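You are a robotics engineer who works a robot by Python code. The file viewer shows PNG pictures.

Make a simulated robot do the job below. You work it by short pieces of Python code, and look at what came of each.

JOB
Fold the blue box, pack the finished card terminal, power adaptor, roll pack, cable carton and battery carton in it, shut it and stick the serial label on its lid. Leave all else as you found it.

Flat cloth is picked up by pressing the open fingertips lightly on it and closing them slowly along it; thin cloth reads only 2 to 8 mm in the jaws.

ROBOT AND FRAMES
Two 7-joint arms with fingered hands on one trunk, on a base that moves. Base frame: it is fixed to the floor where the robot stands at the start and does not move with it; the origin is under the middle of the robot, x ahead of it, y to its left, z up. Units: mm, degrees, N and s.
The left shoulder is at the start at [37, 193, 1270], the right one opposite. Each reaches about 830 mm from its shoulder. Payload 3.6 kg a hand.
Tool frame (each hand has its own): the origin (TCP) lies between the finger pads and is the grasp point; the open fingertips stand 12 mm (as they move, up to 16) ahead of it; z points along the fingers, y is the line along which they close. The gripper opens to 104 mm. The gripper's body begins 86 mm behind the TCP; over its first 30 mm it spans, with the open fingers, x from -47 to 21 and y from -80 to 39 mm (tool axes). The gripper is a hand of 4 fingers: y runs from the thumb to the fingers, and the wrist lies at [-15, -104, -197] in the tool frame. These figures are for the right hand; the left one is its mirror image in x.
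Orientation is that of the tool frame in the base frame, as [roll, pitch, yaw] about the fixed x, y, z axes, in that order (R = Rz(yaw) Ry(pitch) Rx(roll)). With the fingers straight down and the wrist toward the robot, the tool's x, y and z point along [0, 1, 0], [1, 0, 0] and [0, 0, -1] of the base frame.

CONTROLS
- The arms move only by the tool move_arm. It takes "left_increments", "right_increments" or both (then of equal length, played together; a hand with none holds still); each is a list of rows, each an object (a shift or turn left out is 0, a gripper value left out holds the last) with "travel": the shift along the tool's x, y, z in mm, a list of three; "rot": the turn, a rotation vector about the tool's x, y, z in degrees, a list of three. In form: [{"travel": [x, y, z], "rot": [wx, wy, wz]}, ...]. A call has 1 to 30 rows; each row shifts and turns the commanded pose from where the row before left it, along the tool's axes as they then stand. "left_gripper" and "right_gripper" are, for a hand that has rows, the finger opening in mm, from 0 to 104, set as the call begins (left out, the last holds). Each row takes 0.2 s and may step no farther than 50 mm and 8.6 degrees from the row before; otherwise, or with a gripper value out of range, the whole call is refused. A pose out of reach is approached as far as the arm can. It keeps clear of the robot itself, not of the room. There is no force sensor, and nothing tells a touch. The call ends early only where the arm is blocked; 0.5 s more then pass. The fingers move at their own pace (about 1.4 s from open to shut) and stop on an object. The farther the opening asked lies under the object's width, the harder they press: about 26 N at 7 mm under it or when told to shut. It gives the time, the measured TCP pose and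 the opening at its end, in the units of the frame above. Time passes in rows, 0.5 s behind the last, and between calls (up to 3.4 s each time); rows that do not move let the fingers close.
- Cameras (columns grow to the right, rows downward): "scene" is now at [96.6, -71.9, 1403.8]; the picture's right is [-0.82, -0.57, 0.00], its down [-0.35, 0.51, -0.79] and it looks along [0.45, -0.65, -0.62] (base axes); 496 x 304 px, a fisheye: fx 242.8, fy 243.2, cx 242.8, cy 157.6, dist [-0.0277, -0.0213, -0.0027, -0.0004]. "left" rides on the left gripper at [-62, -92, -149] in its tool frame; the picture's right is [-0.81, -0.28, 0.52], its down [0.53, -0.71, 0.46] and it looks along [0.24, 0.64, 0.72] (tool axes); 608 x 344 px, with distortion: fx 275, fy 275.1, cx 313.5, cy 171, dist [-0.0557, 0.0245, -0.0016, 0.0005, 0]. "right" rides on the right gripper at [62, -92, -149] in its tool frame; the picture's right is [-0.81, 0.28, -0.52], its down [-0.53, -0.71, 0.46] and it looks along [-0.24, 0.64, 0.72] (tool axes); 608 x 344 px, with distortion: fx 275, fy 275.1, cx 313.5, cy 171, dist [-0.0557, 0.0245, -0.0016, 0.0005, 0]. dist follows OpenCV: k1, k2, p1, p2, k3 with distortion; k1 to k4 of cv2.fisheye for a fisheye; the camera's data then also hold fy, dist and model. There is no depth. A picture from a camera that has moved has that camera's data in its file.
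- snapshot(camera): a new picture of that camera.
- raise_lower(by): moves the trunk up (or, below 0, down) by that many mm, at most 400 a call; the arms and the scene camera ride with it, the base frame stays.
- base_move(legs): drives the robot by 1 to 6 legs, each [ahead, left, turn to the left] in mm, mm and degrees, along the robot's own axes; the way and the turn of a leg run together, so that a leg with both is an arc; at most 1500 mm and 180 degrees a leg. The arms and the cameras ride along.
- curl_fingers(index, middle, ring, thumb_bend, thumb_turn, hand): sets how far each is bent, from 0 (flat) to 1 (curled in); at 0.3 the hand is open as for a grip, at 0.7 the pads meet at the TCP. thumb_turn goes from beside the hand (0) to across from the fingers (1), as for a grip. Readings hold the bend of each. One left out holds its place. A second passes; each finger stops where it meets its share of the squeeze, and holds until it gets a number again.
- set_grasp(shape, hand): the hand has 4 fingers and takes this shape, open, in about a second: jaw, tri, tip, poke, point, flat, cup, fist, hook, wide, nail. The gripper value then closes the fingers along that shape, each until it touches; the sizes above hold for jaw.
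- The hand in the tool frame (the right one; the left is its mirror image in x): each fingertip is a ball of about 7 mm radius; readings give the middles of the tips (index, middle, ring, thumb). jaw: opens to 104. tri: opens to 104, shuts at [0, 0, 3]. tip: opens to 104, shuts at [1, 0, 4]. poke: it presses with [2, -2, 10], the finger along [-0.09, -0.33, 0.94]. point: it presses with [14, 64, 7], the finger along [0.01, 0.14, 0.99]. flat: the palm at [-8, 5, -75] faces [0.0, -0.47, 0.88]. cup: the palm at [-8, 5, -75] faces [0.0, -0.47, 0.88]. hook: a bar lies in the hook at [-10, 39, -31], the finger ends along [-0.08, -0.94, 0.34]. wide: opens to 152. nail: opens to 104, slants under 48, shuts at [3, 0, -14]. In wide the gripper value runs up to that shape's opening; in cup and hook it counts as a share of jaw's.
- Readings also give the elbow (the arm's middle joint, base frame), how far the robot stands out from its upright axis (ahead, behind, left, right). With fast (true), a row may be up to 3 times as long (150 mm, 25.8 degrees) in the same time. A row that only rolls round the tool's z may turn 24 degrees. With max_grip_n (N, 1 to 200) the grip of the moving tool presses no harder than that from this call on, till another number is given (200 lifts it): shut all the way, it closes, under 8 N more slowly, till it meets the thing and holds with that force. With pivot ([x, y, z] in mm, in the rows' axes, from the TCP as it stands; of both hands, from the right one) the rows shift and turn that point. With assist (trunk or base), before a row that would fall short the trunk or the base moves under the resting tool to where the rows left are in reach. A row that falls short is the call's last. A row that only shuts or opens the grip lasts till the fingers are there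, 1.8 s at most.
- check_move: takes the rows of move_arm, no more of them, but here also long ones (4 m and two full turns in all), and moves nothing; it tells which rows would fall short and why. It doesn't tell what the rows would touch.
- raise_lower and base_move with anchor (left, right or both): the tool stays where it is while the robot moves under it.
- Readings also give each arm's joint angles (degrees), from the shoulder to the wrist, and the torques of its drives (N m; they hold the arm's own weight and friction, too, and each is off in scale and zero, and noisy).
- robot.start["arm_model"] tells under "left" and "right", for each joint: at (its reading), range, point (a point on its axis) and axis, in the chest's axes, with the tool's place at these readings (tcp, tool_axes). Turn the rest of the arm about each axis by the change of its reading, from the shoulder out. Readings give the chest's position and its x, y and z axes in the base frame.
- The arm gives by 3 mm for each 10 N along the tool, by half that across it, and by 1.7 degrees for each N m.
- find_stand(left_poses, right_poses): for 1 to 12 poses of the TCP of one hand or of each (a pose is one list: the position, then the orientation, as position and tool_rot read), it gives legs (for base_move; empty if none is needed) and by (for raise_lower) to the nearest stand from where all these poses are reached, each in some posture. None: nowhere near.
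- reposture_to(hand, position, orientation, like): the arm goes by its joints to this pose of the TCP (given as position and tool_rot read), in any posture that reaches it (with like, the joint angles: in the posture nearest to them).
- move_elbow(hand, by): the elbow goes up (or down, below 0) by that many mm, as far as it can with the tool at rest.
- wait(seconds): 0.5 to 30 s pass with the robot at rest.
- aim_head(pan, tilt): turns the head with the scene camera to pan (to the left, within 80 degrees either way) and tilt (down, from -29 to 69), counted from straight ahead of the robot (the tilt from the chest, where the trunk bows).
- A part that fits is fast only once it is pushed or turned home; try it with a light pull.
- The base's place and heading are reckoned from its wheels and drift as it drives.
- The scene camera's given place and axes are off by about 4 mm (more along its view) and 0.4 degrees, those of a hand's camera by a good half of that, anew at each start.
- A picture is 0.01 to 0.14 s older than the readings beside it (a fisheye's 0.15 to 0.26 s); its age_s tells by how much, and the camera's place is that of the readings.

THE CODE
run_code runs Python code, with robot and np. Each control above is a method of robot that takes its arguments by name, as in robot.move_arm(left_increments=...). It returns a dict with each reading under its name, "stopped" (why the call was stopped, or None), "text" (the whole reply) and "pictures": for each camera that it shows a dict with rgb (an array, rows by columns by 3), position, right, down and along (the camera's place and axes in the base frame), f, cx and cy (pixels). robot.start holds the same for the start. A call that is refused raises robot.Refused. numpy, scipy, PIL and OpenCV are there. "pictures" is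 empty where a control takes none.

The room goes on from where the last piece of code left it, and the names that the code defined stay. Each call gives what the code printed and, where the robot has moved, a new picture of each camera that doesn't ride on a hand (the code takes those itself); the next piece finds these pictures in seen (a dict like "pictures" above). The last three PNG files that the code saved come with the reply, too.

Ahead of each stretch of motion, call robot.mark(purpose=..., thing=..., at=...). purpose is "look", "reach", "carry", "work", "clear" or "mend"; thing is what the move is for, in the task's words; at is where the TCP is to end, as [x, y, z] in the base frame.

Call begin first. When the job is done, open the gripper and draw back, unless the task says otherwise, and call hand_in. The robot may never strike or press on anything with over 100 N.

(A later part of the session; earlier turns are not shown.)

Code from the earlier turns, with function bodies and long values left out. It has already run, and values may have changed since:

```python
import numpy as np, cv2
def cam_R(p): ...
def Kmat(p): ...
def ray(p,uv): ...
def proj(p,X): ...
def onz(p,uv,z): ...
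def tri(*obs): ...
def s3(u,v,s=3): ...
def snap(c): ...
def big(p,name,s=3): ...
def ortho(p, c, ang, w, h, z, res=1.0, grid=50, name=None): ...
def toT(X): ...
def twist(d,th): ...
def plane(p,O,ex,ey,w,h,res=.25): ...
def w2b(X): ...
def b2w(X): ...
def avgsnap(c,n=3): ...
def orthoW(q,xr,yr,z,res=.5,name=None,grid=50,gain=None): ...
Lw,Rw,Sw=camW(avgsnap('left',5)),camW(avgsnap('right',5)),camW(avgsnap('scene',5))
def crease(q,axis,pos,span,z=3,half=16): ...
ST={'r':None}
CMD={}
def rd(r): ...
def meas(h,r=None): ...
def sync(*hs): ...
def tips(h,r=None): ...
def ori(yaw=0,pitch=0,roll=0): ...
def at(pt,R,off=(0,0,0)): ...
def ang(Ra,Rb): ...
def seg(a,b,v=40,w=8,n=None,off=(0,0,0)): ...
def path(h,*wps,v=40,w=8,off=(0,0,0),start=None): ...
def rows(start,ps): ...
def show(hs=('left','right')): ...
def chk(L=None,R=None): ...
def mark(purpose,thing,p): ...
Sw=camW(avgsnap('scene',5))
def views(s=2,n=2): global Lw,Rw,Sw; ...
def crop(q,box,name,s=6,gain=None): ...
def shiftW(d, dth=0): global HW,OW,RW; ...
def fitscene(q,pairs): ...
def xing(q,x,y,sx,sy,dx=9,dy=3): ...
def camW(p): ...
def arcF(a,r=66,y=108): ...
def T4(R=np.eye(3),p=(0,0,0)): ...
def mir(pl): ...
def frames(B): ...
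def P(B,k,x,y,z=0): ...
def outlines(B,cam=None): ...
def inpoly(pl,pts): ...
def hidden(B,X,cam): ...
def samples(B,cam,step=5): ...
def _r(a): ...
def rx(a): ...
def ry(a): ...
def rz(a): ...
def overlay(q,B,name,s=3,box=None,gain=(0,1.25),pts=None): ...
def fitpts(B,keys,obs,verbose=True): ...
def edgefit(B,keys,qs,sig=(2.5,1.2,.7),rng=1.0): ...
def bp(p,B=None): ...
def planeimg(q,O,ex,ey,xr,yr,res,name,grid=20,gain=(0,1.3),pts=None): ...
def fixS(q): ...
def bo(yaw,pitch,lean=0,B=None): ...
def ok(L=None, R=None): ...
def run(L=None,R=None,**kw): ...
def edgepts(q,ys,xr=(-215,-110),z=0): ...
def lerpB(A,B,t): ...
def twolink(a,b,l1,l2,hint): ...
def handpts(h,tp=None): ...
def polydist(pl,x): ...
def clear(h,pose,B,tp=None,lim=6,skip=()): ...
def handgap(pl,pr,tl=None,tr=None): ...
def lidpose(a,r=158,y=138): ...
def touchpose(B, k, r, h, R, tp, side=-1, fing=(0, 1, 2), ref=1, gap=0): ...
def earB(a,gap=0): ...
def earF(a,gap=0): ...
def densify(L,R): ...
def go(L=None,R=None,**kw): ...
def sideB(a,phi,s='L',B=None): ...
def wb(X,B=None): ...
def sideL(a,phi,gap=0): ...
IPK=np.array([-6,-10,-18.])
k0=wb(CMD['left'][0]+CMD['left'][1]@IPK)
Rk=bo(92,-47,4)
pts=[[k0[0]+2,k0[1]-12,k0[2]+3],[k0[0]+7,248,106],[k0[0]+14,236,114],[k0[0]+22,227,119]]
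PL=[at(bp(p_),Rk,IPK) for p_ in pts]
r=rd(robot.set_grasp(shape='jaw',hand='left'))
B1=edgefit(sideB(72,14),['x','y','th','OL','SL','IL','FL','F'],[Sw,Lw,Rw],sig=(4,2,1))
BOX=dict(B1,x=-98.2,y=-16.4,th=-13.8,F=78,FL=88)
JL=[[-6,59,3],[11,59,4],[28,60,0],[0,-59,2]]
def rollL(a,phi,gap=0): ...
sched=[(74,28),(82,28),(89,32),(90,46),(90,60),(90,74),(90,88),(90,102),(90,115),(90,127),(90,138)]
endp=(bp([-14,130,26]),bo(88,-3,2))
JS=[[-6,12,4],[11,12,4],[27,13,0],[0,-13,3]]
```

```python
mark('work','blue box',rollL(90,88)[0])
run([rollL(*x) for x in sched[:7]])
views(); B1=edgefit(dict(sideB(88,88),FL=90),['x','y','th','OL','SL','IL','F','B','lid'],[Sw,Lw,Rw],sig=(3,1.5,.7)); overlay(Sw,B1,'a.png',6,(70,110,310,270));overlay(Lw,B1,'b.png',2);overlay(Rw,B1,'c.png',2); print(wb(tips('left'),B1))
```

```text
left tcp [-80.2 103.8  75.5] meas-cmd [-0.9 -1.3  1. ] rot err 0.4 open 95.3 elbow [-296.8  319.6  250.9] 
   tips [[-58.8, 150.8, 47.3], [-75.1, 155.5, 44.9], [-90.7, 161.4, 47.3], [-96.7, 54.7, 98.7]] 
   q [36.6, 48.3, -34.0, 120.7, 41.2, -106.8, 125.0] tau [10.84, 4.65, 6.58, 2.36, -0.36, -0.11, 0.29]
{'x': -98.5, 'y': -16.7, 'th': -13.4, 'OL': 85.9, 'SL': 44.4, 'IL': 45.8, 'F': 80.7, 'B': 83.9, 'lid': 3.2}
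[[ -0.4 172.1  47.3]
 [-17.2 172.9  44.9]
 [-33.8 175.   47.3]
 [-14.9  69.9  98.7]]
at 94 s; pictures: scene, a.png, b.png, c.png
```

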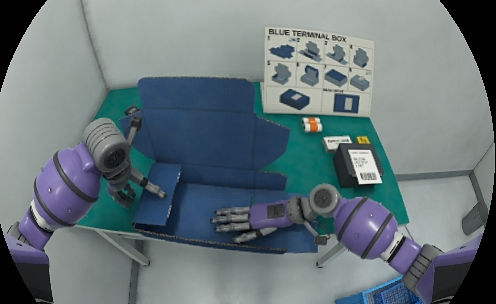

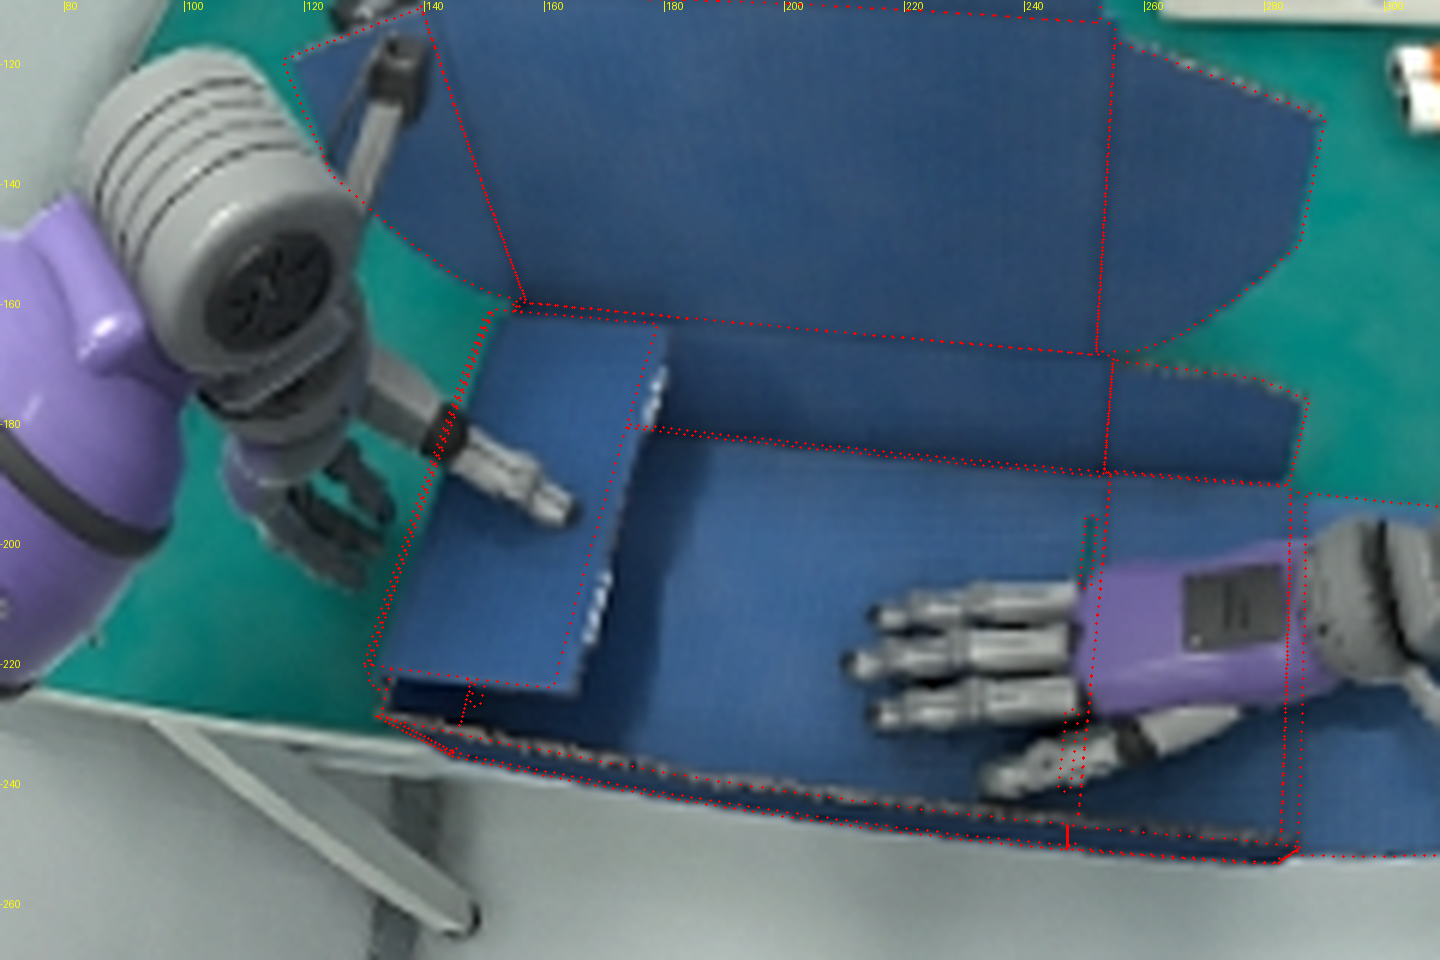

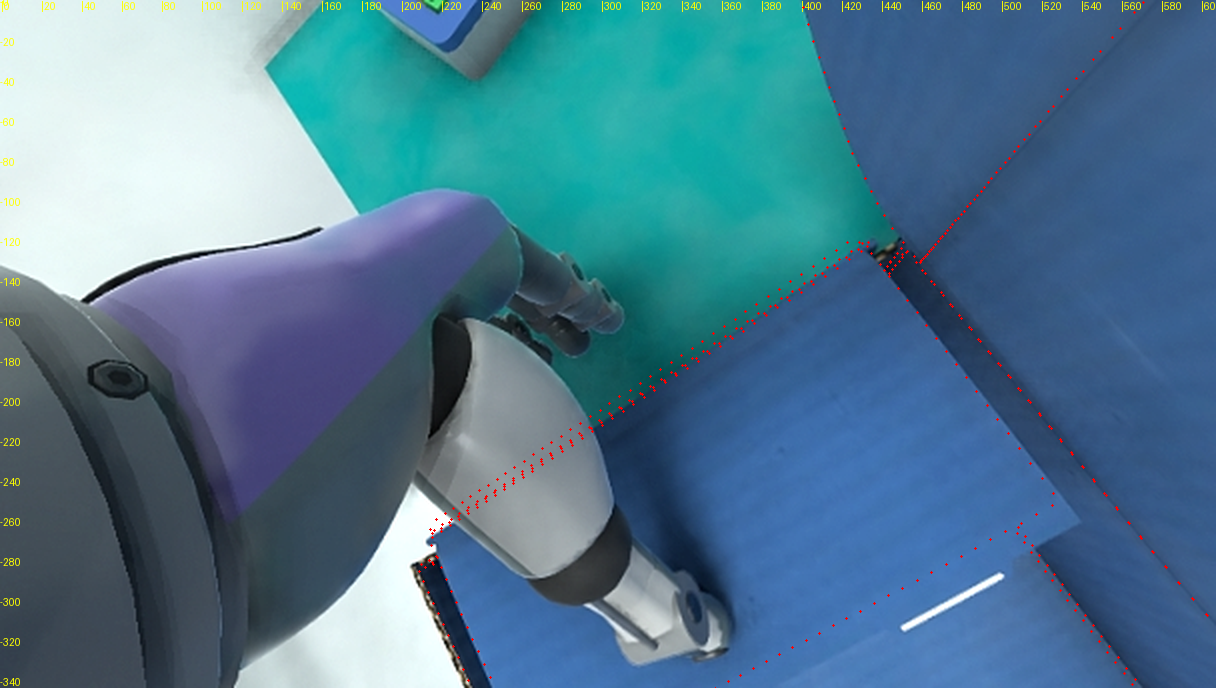

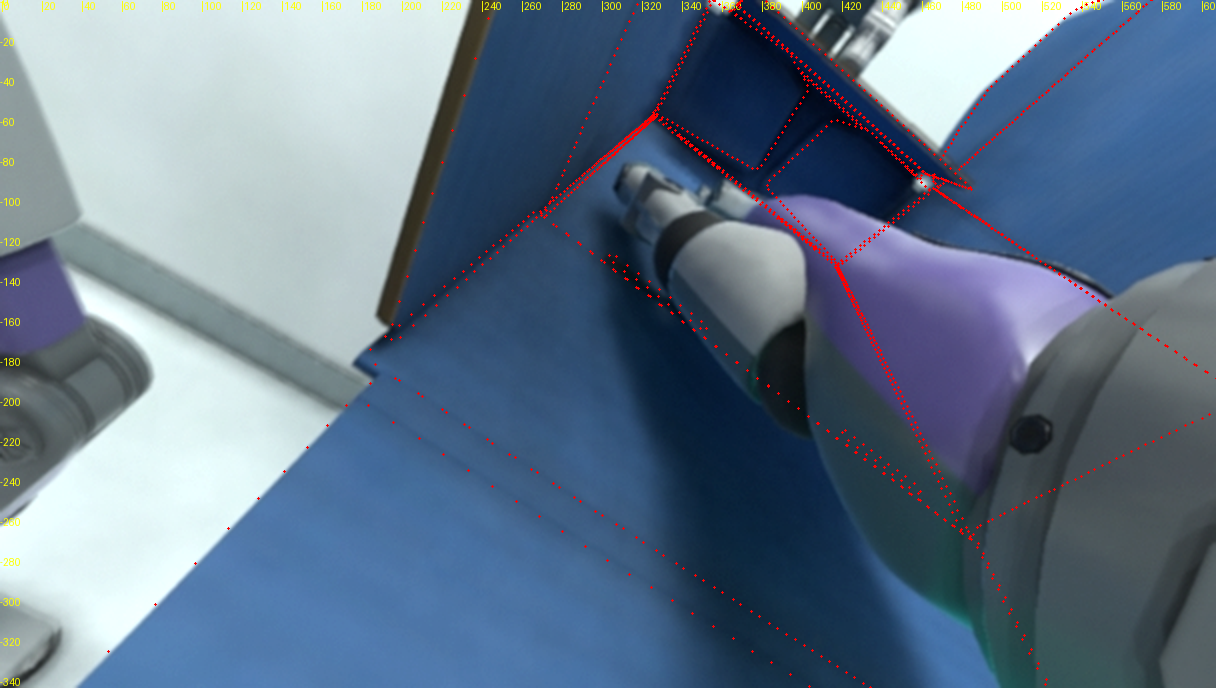

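```python
mark('work','blue box',endp[0])
run([rollL(*x) for x in sched[7:]],quiet=True)
PL=[(bp([-11,137,33]),bo(87,-6,3)),(bp([-12,135,28]),bo(88,-4,2)),(bp([-13,132,25]),bo(89,-3,2)),(bp([-14,130,24]),bo(90,-2,2))]
PL+=[PL[-1]]*3
run(PL,lg=0); print(ST['r']['left_fingertips'])
views(); B1=edgefit(dict(sideB(90,178),FL=90,BL=90,F=85),['x','y','th','OL','F','B','lid'],[Sw,Lw,Rw],sig=(3,1.5,.7)); overlay(Sw,None,'a.png',6,(70,110,310,270),gain=(0,1.7));overlay(Lw,B1,'b.png',2);overlay(Rw,None,'c.png',5,(280,0,520,180),gain=(0,2)); print(wb(tips('left'),B1))
```

```text
left tcp [-82.1 112.9  24.7] meas-cmd [-1.3 -0.3  0.7] rot err 0.1 open 65.4 elbow [-248.5  285.2  254.8] 
   tips [[-69.7, 139.7, 20.1], [-85.3, 144.4, 18.9], [-99.6, 154.2, 21.4], [-95.4, 61.3, 23.1]] 
   q [51.8, 43.1, -66.7, 112.8, 26.1, -115.5, 141.6] tau [12.53, 2.85, 6.32, 2.13, -0.31, -0.51, 0.26]
[[-5.5, 29.1, 3.8], [10.9, 30.0, 4.4], [27.0, 36.0, 1.2], [0.7, -53.2, 3.4]]
{'x': -99.8, 'y': -16.1, 'th': -13.1, 'OL': 88.8, 'F': 85.6, 'B': 85.1, 'lid': 2.9}
[[ -6.  158.6  20.1]
 [-22.4 159.6  18.9]
 [-38.5 165.9  21.4]
 [-13.3  76.4  23.1]]
at 100 s; pictures: scene, a.png, b.png, c.png
```

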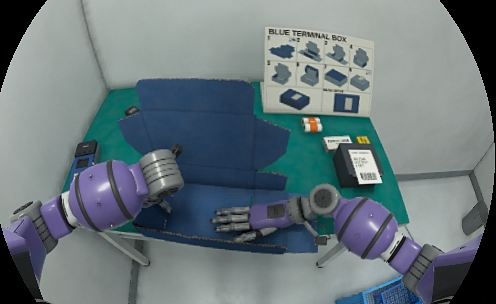

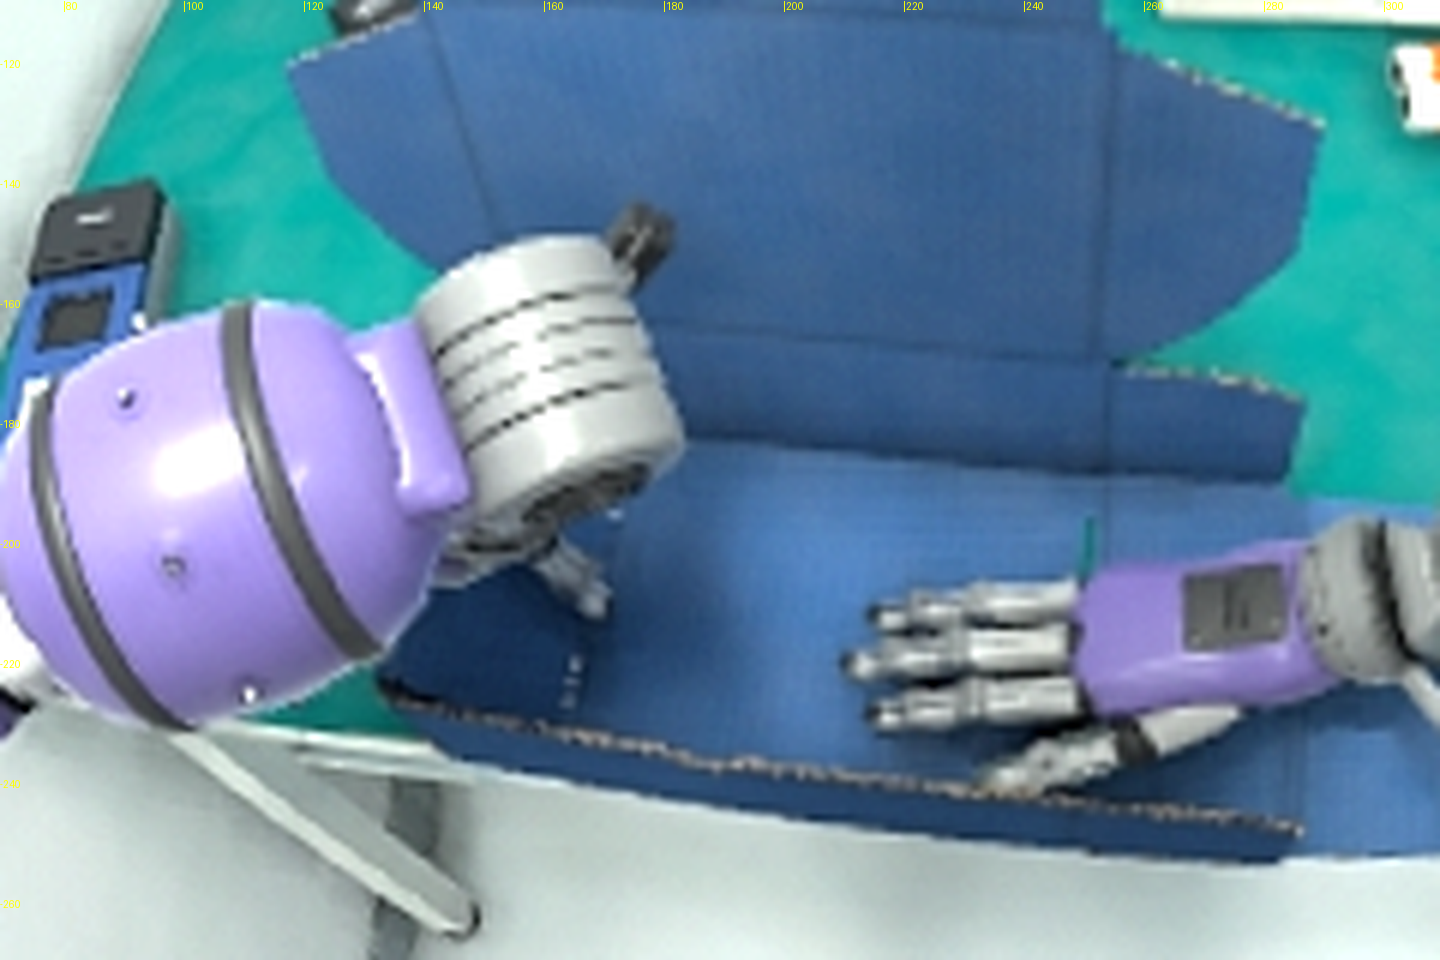

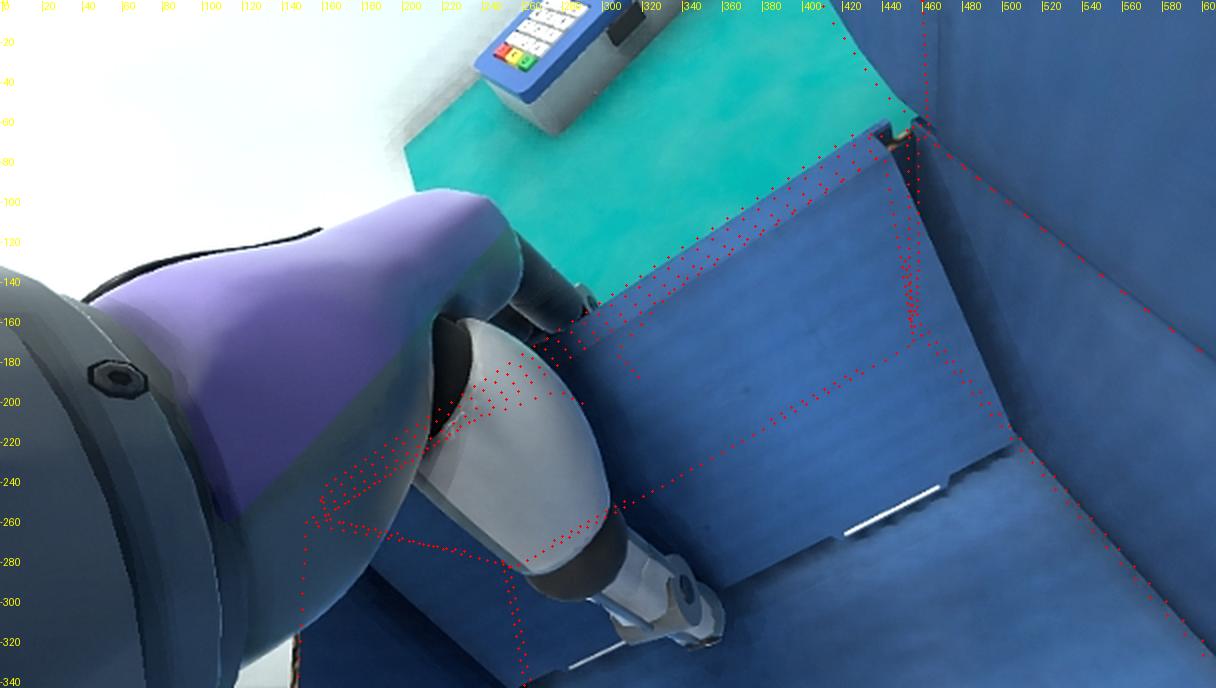

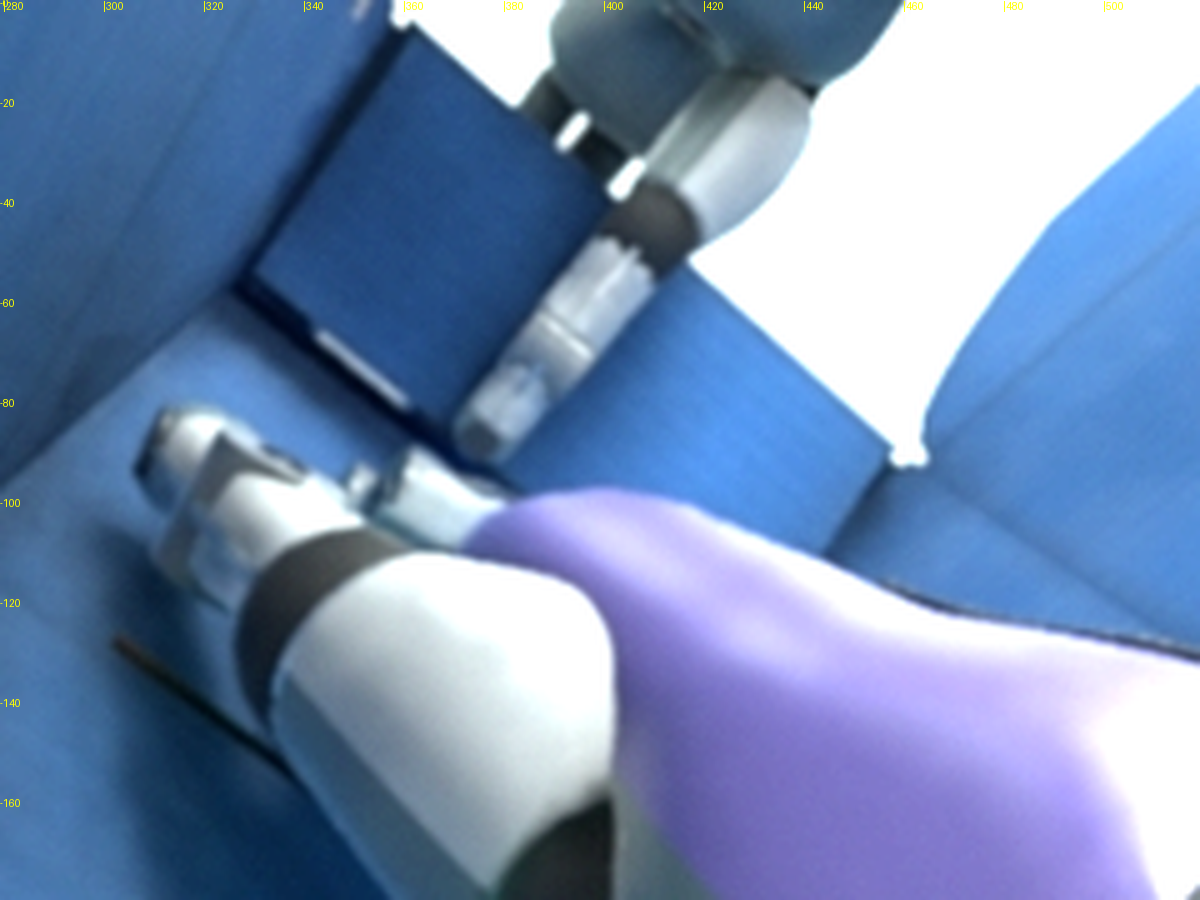

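```python
views(); overlay(Lw,None,'b.png',2);overlay(Rw,None,'c.png',5,(280,0,520,180),gain=(0,2))
r=robot.check_move(left_increments=[{'travel':[0,0,0]}]); print(wb(b2w(r['left fingertips at the last pose, as now bent (base frame)']),B1))
```

```text
[[ -5.1 141.8  19.6]
 [-22.2 141.4  19.6]
 [-38.6 148.   21.6]
 [-12.1  77.   22.6]]
at 100 s; pictures: scene, a.png, b.png, c.png
```

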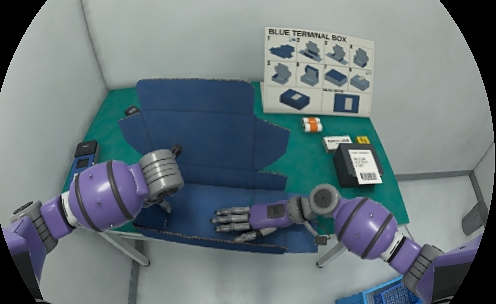

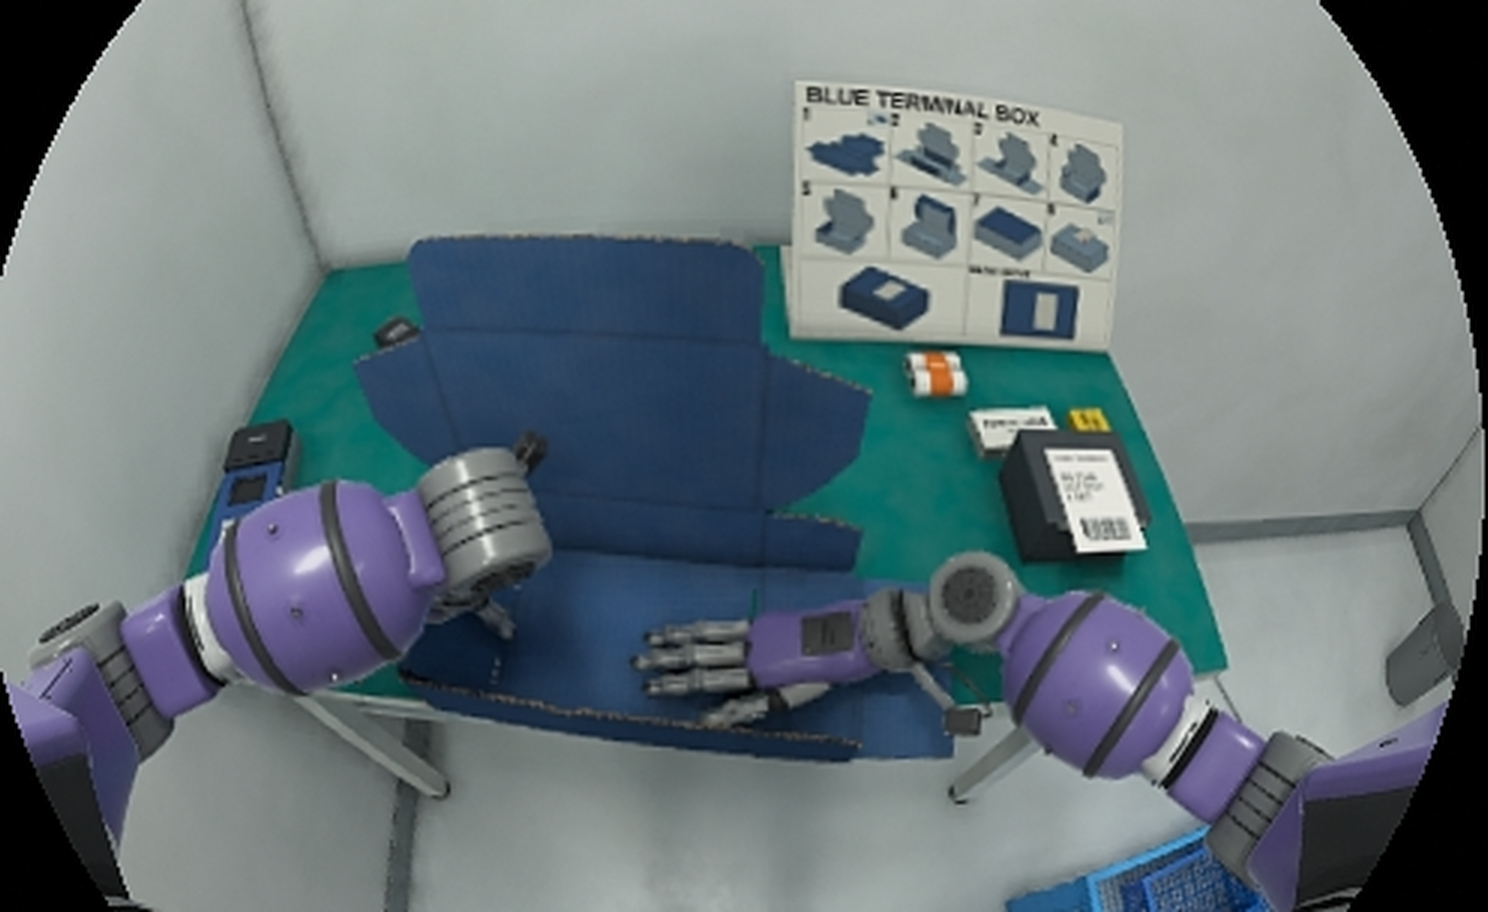

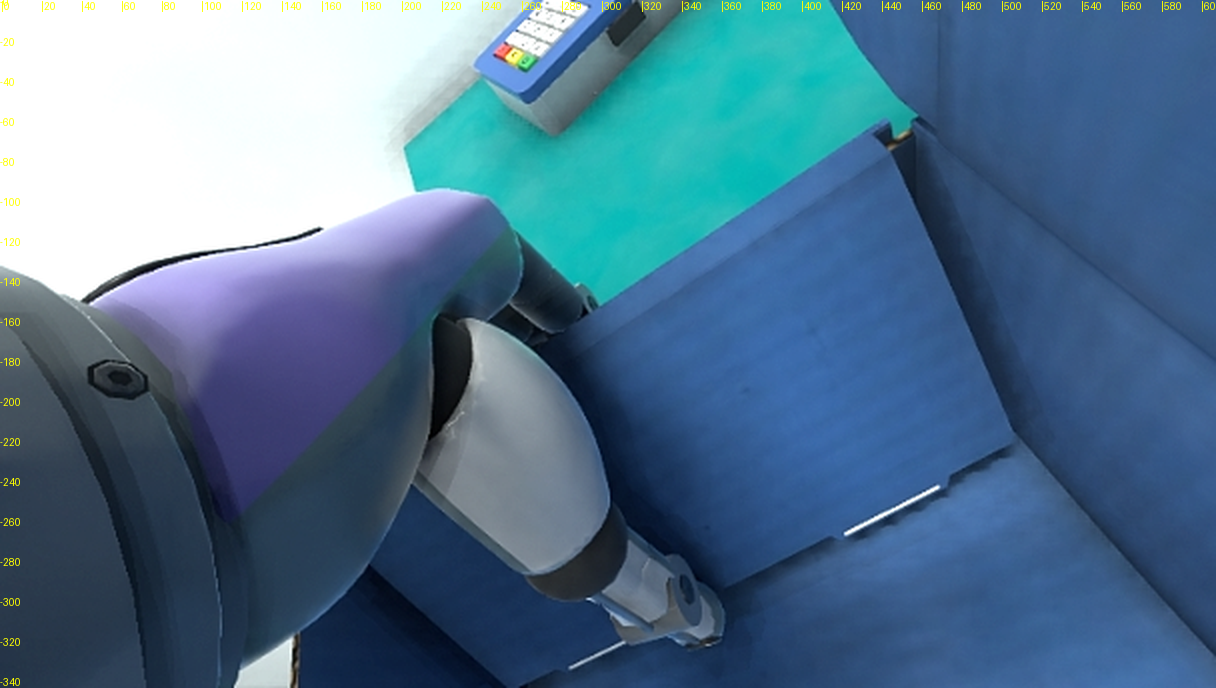

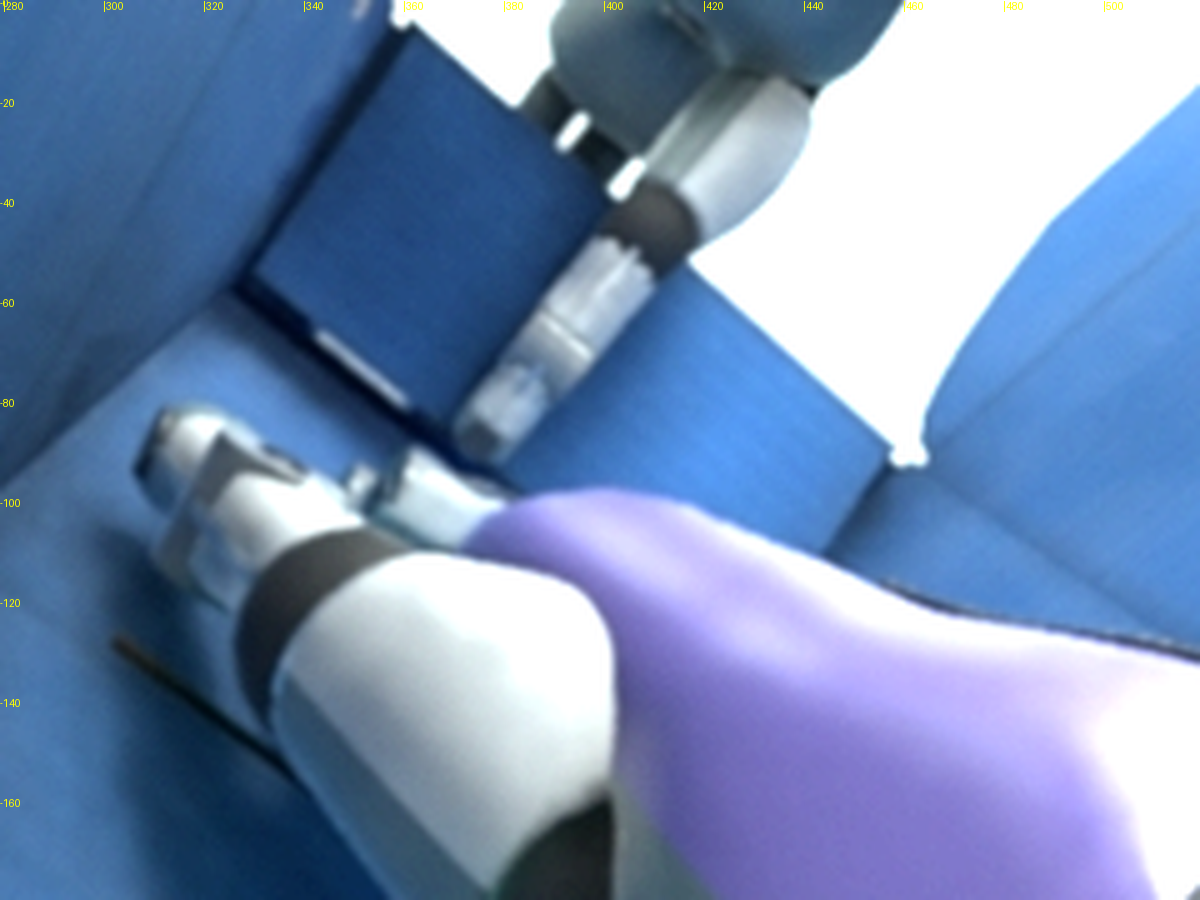

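```python
c=CMD['left']; run([(c[0]+[0,0,2],c[1])]+[(c[0]+[0,0,4],c[1])]*4,lg=0); print(ST['r']['left_fingertips'],wb(tips('left'),B1))
views(); overlay(Sw,None,'a.png',6,(70,110,310,270),gain=(0,1.7));overlay(Lw,None,'b.png',2);overlay(Rw,None,'c.png',5,(280,0,520,180),gain=(0,2))
```

```text
left tcp [-81.4 113.7  27. ] meas-cmd [-0.6  0.5 -1. ] rot err 0.2 open 0.9 elbow [-245.1  287.2  256.4] 
   tips [[-78.0, 107.1, 25.8], [-93.0, 112.0, 24.5], [-106.6, 120.0, 28.3], [-86.5, 91.4, 25.7]] 
   q [53.2, 43.5, -68.1, 112.9, 27.2, -115.5, 142.5] tau [14.36, 1.57, 7.46, 3.34, -0.02, -0.25, 0.25]
[[-4.8, -5.5, 1.5], [11.0, -4.3, 2.3], [25.9, 0.1, -2.1], [-0.3, -22.8, 2.1]] [[ -6.8 125.   25.8]
 [-22.5 126.3  24.5]
 [-37.5 131.   28.3]
 [-11.4 107.7  25.7]]
at 101 s; pictures: scene, a.png, b.png, c.png
```

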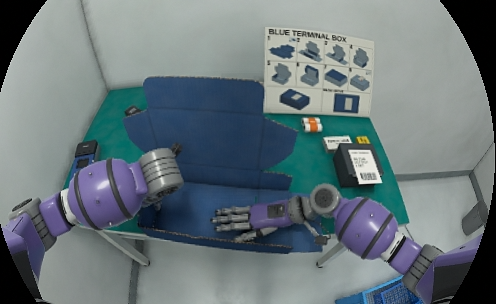

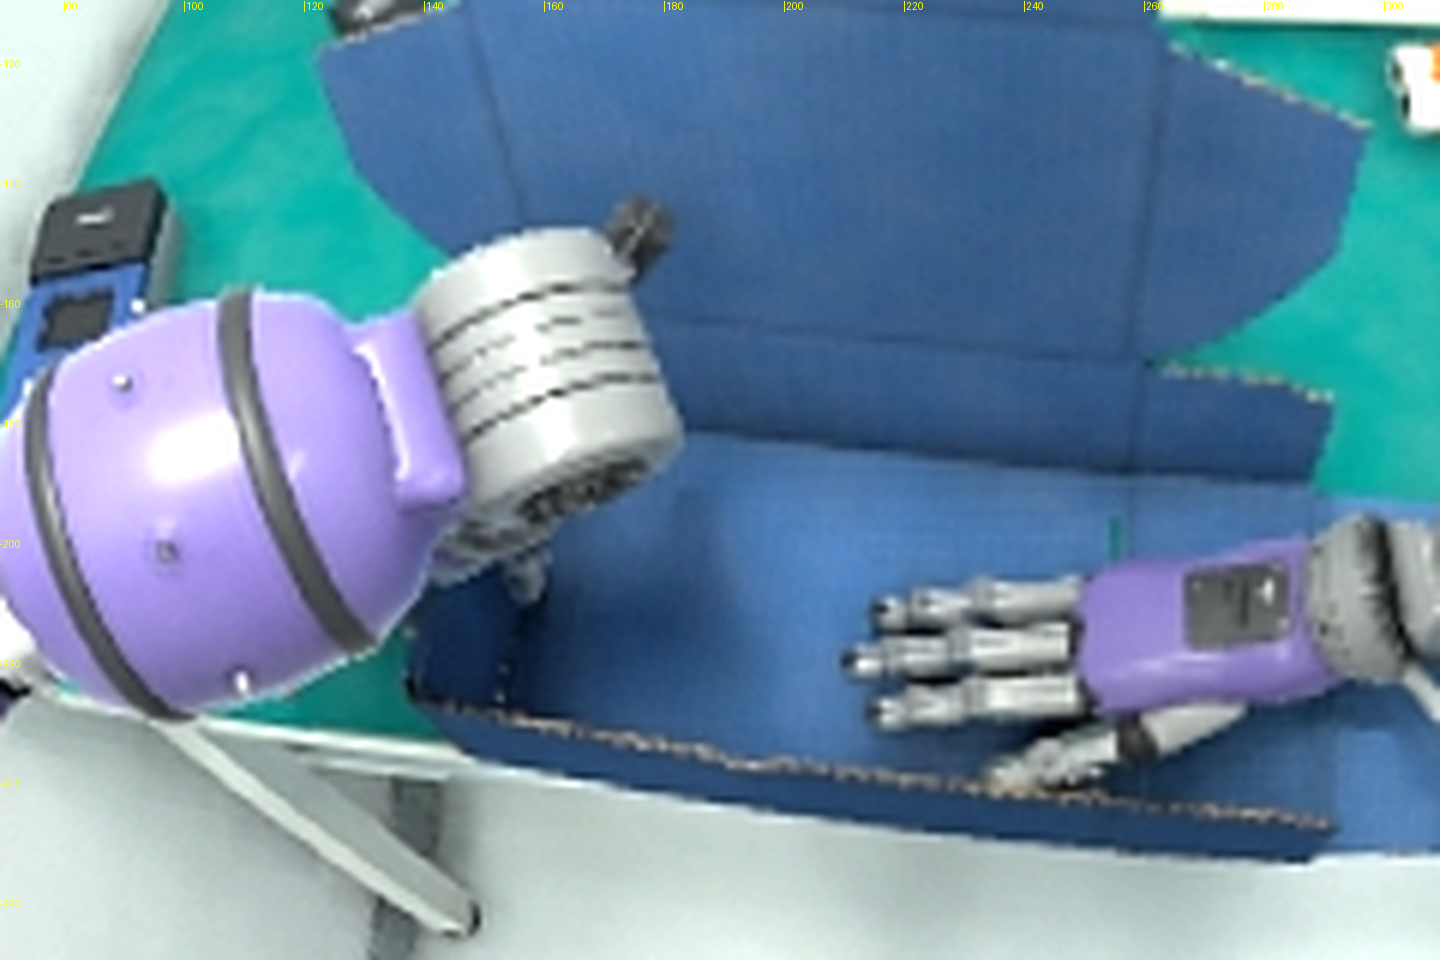

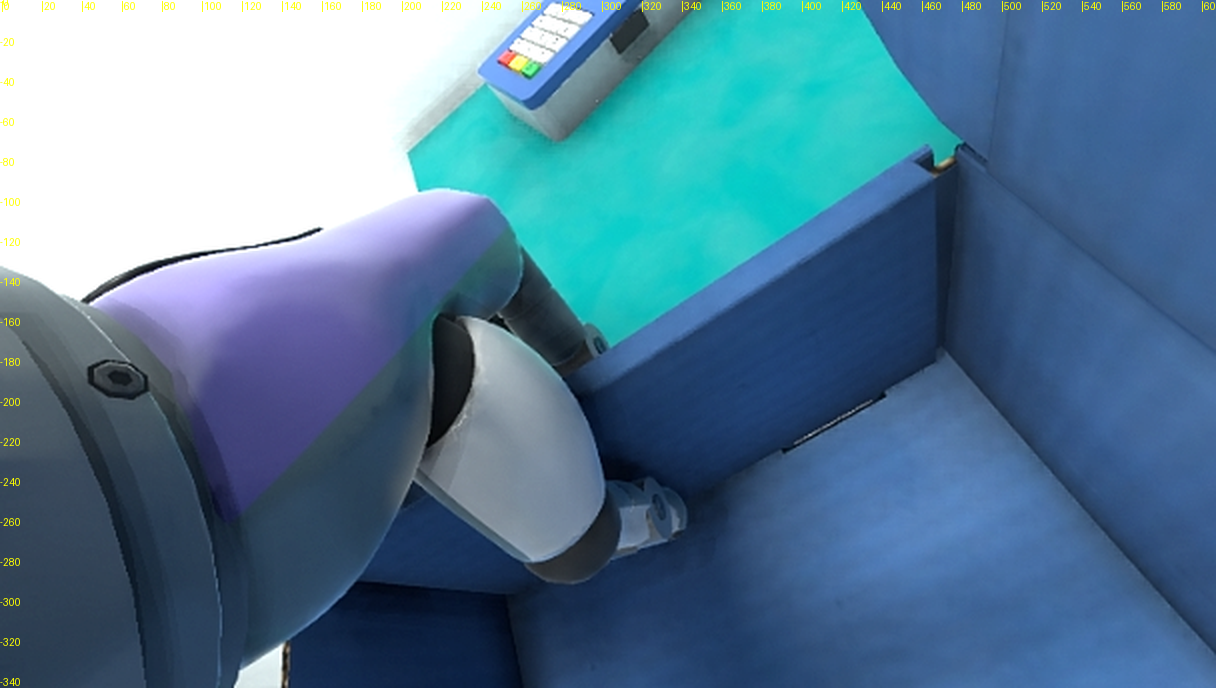

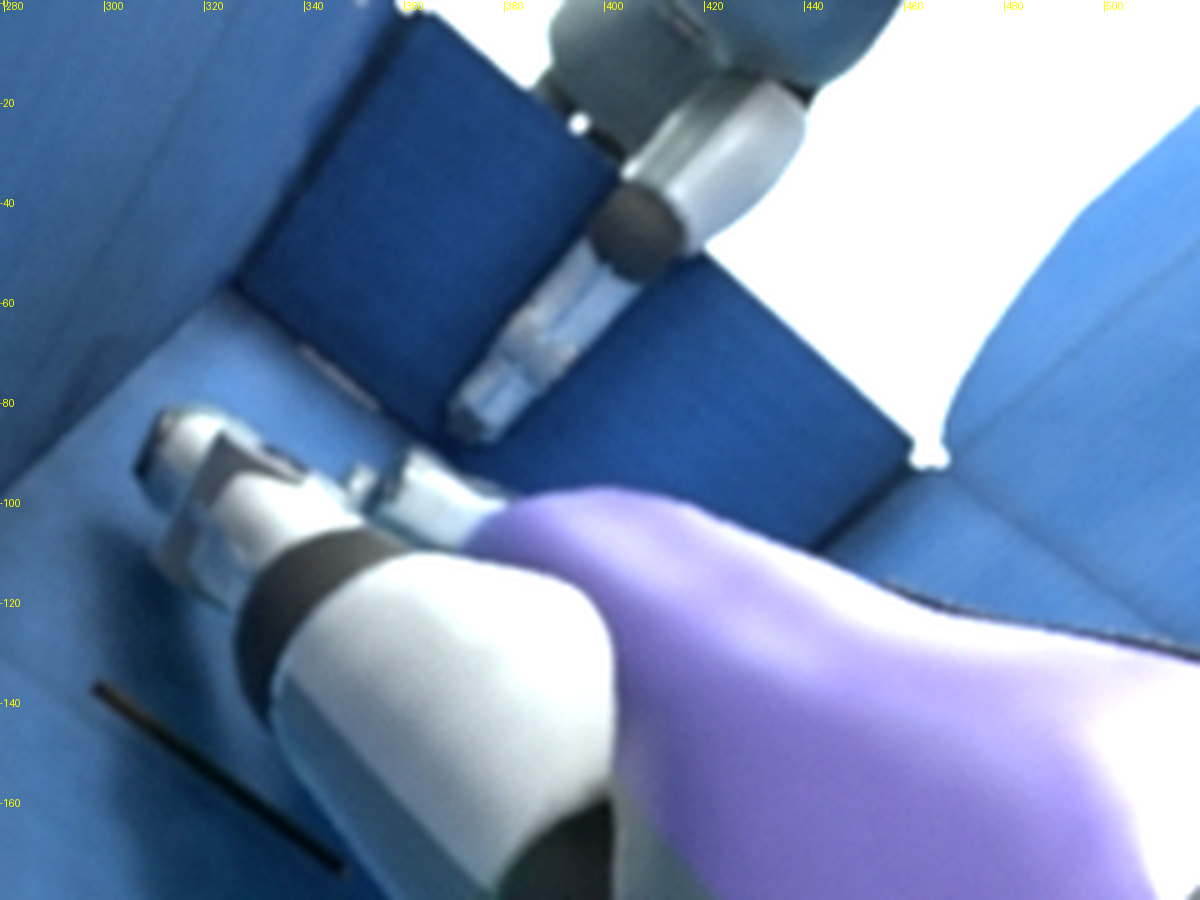

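```python
BOX=edgefit(dict(B1,y=-27,th=-14,OL=90,SL=90,IL=90,FL=90,BL=90,F=87),['x','y','th','OL','F','B','lid','BR','FR'],[Sw,Lw,Rw],sig=(3,1.5,.7))
overlay(Sw,BOX,'a.png',4,(40,50,400,304));overlay(Lw,BOX,'b.png',2)
FLT=[[11.8,96.1,-24.3],[-10.2,106.4,-19.7],[-33.4,96.9,-24.3],[40.1,57.1,-47.0]]
def earBR(a,gap=0):
    yaw=np.interp(a,[0,45,90,135],[102,92,78,62]); pitch=np.interp(a,[0,135],[-2,-15])
    return touchpose(dict(BOX,BR=a),'BR',np.interp(a,[0,45,90,135],[68,64,58,56]),46,bo(yaw,pitch,0),FLT,ref=0 if a<0 else 1,gap=gap)
def earFR(a,gap=0):
    yaw=np.interp(a,[0,45,90,135],[72,84,96,108]); pitch=np.interp(a,[0,135],[-4,-18])
    return touchpose(dict(BOX,FR=a),'FR',np.interp(a,[0,45,90,135],[66,60,56,56]),-48,bo(yaw,pitch,0),FLT,ref=1,gap=gap)
holdL=(bp([2,48,11]),bo(-15,0))
print(clear('left',holdL,BOX,JL,lim=8))
for f,k in ((earBR,'BR'),(earFR,'FR')):
  for a in range(0,136,15):
    p_=f(a); b=dict(BOX,BR=88); b[k]=a; T=frames(b)[k]; x=(p_[0]+np.array(FLT)@p_[1].T-T[:3,3])@T[:3,:3]
    print(k,a,clear('right',p_,b,FLT,lim=5),'r',x[:3,0],handgap(holdL,p_,JL,FLT)[0])
```

```text
{'x': -99.5, 'y': -25.5, 'th': -14.1, 'OL': 87.8, 'F': 85.5, 'B': 84.5, 'lid': 3.2, 'BR': -3.1, 'FR': 0.0}
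{'indexT/base': -2, 'indexT/table': 1, 'middleT/base': -3, 'middleT/table': 0, 'ringT/base': 1, 'ringT/table': 4, 'thumbT/base': -1, 'thumbT/table': 2}
BR 0 {'index2/BR': 3, 'indexT/BR': 0} r [82.5 68.  72.3] 220
BR 15 {'indexT/BR': 0} r [84.8 66.7 65.9] 218
BR 30 {'indexT/BR': 1} r [86.3 65.3 59.6] 211
BR 45 {'indexT/BR': 1} r [87.  64.  53.6] 199
BR 60 {'indexT/BR': 1, 'middleT/BR': 4} r [86.1 62.  47.8] 184
BR 75 {'indexT/BR': 0, 'middleT/BR': 0} r [84.4 60.  42.5] 166
BR 90 {'indexT/BR': 4, 'middleT/BR': 0} r [82.  58.  37.8] 151
BR 105 {'middleT/BR': 0} r [80.2 57.3 35.2] 136
BR 120 {'middleT/BR': 0} r [77.8 56.7 33.2] 121
BR 135 {'middleT/BR': 0, 'ringT/BR': 1} r [74.9 56.  32. ] 108
FR 0 {'ring2/FR': 5, 'ringT/FR': 0} r [68.7 66.  81.9] 213
FR 15 {'ringT/FR': 0} r [62.  64.  83.2] 214
FR 30 {'ringT/FR': 0} r [55.5 62.  83.9] 212
FR 45 {'ringT/FR': 0} r [49.3 60.  83.8] 205
FR 60 {'middleT/FR': 4, 'ringT/FR': 0} r [44.1 58.7 83.5] 194
FR 75 {'middleT/FR': 0, 'ringT/FR': 1} r [39.5 57.3 82.4] 176
FR 90 {'middleT/FR': 0} r [35.7 56.  80.4] 160
FR 105 {'middleT/FR': 0} r [33.9 56.  78.9] 144
FR 120 {'indexT/FR': 3, 'middleT/FR': 0} r [33.  56.  76.6] 129
FR 135 {'index2/FR': 5, 'indexT/FR': 0, 'middleT/FR': 2} r [33.1 56.  73.6] 118
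at 101 s; pictures: a.png, b.png
```

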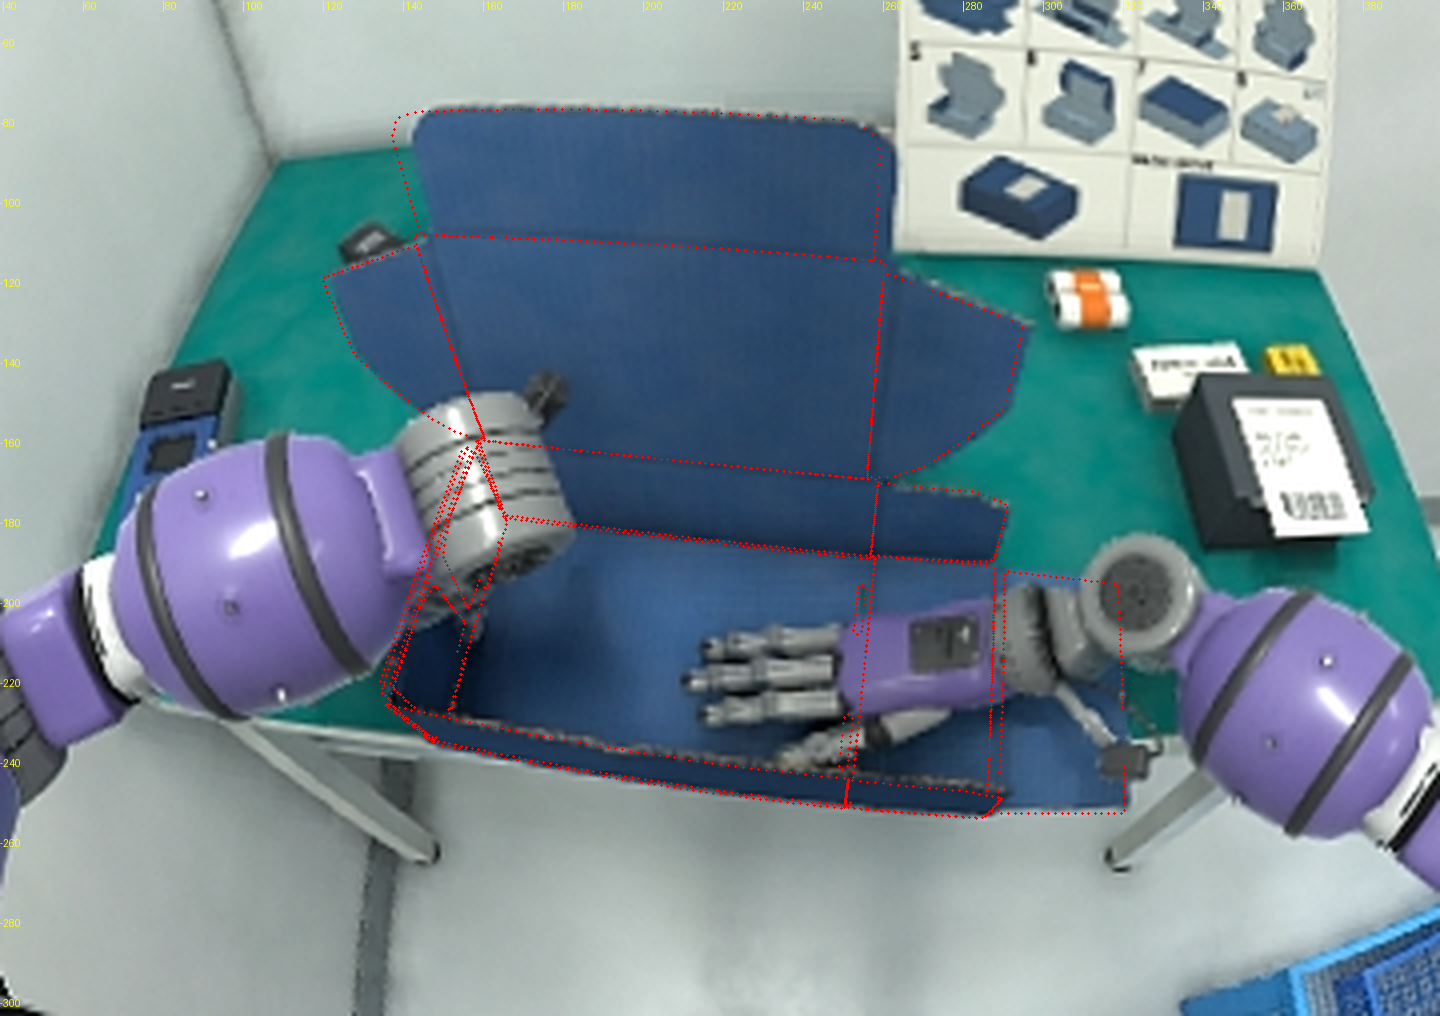

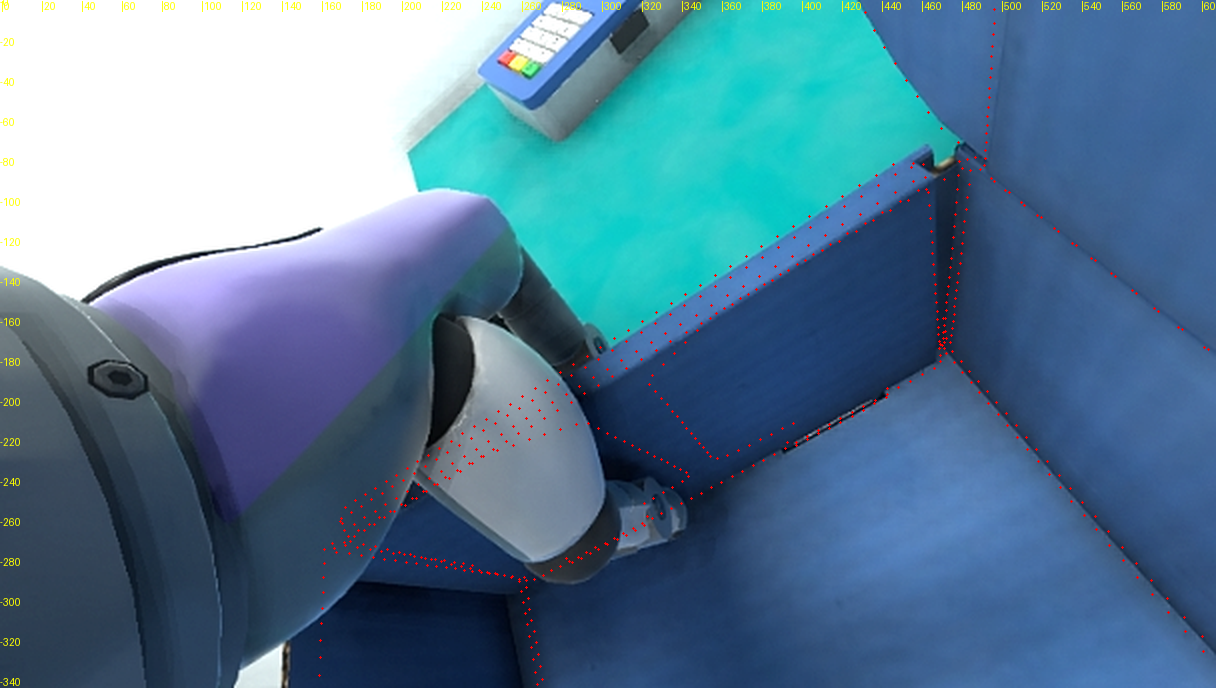

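```python
import inspect
print(BOX)
show()
```

```text
{'x': np.float64(-99.49999999999999), 'y': np.float64(-25.520000000000003), 'th': np.float64(-14.084), 'z': 0, 'rx': 0, 'ry': 0, 'F': np.float64(85.46), 'B': np.float64(84.48), 'FL': 90, 'FR': 0, 'BL': 90, 'BR': np.float64(-3.0599999999999996), 'lid': np.float64(3.2400000000000007), 'tuck': 0, 'DL': np.float64(1.5799999999999996), 'DR': 0, 'OL': np.float64(87.78000000000002), 'SL': 90, 'IL': 90, 'OR': 0, 'SR': 0, 'IR': 0}
left tcp [-81.4 113.7  27. ] meas-cmd [-0.6  0.5 -1. ] rot err 0.2 open 0.9 elbow [-245.1  287.2  256.4] 
   tips [[-78.0, 107.1, 25.8], [-93.0, 112.0, 24.5], [-106.6, 120.0, 28.3], [-86.5, 91.4, 25.7]] 
   q [53.2, 43.5, -68.1, 112.9, 27.2, -115.5, 142.5] tau [14.36, 1.57, 7.46, 3.34, -0.02, -0.25, 0.25]
right tcp [-152.  -141.7  -43.9] meas-cmd [ 1.   3.4 10. ] rot err 3.2 open 0.1 elbow [-399.8 -437.1  194.4] 
   tips [[-153.3, -59.4, 12.7], [-128.8, -51.1, 12.2], [-107.4, -64.0, 12.2], [-187.7, -99.5, 19.2]] 
   q [32.7, 34.6, -49.1, 89.7, 93.8, -49.0, -79.5] tau [6.48, 3.11, 3.24, 3.66, 0.04, 0.03, 0.12]
at 101 s; pictures: none, as the robot has not moved
```

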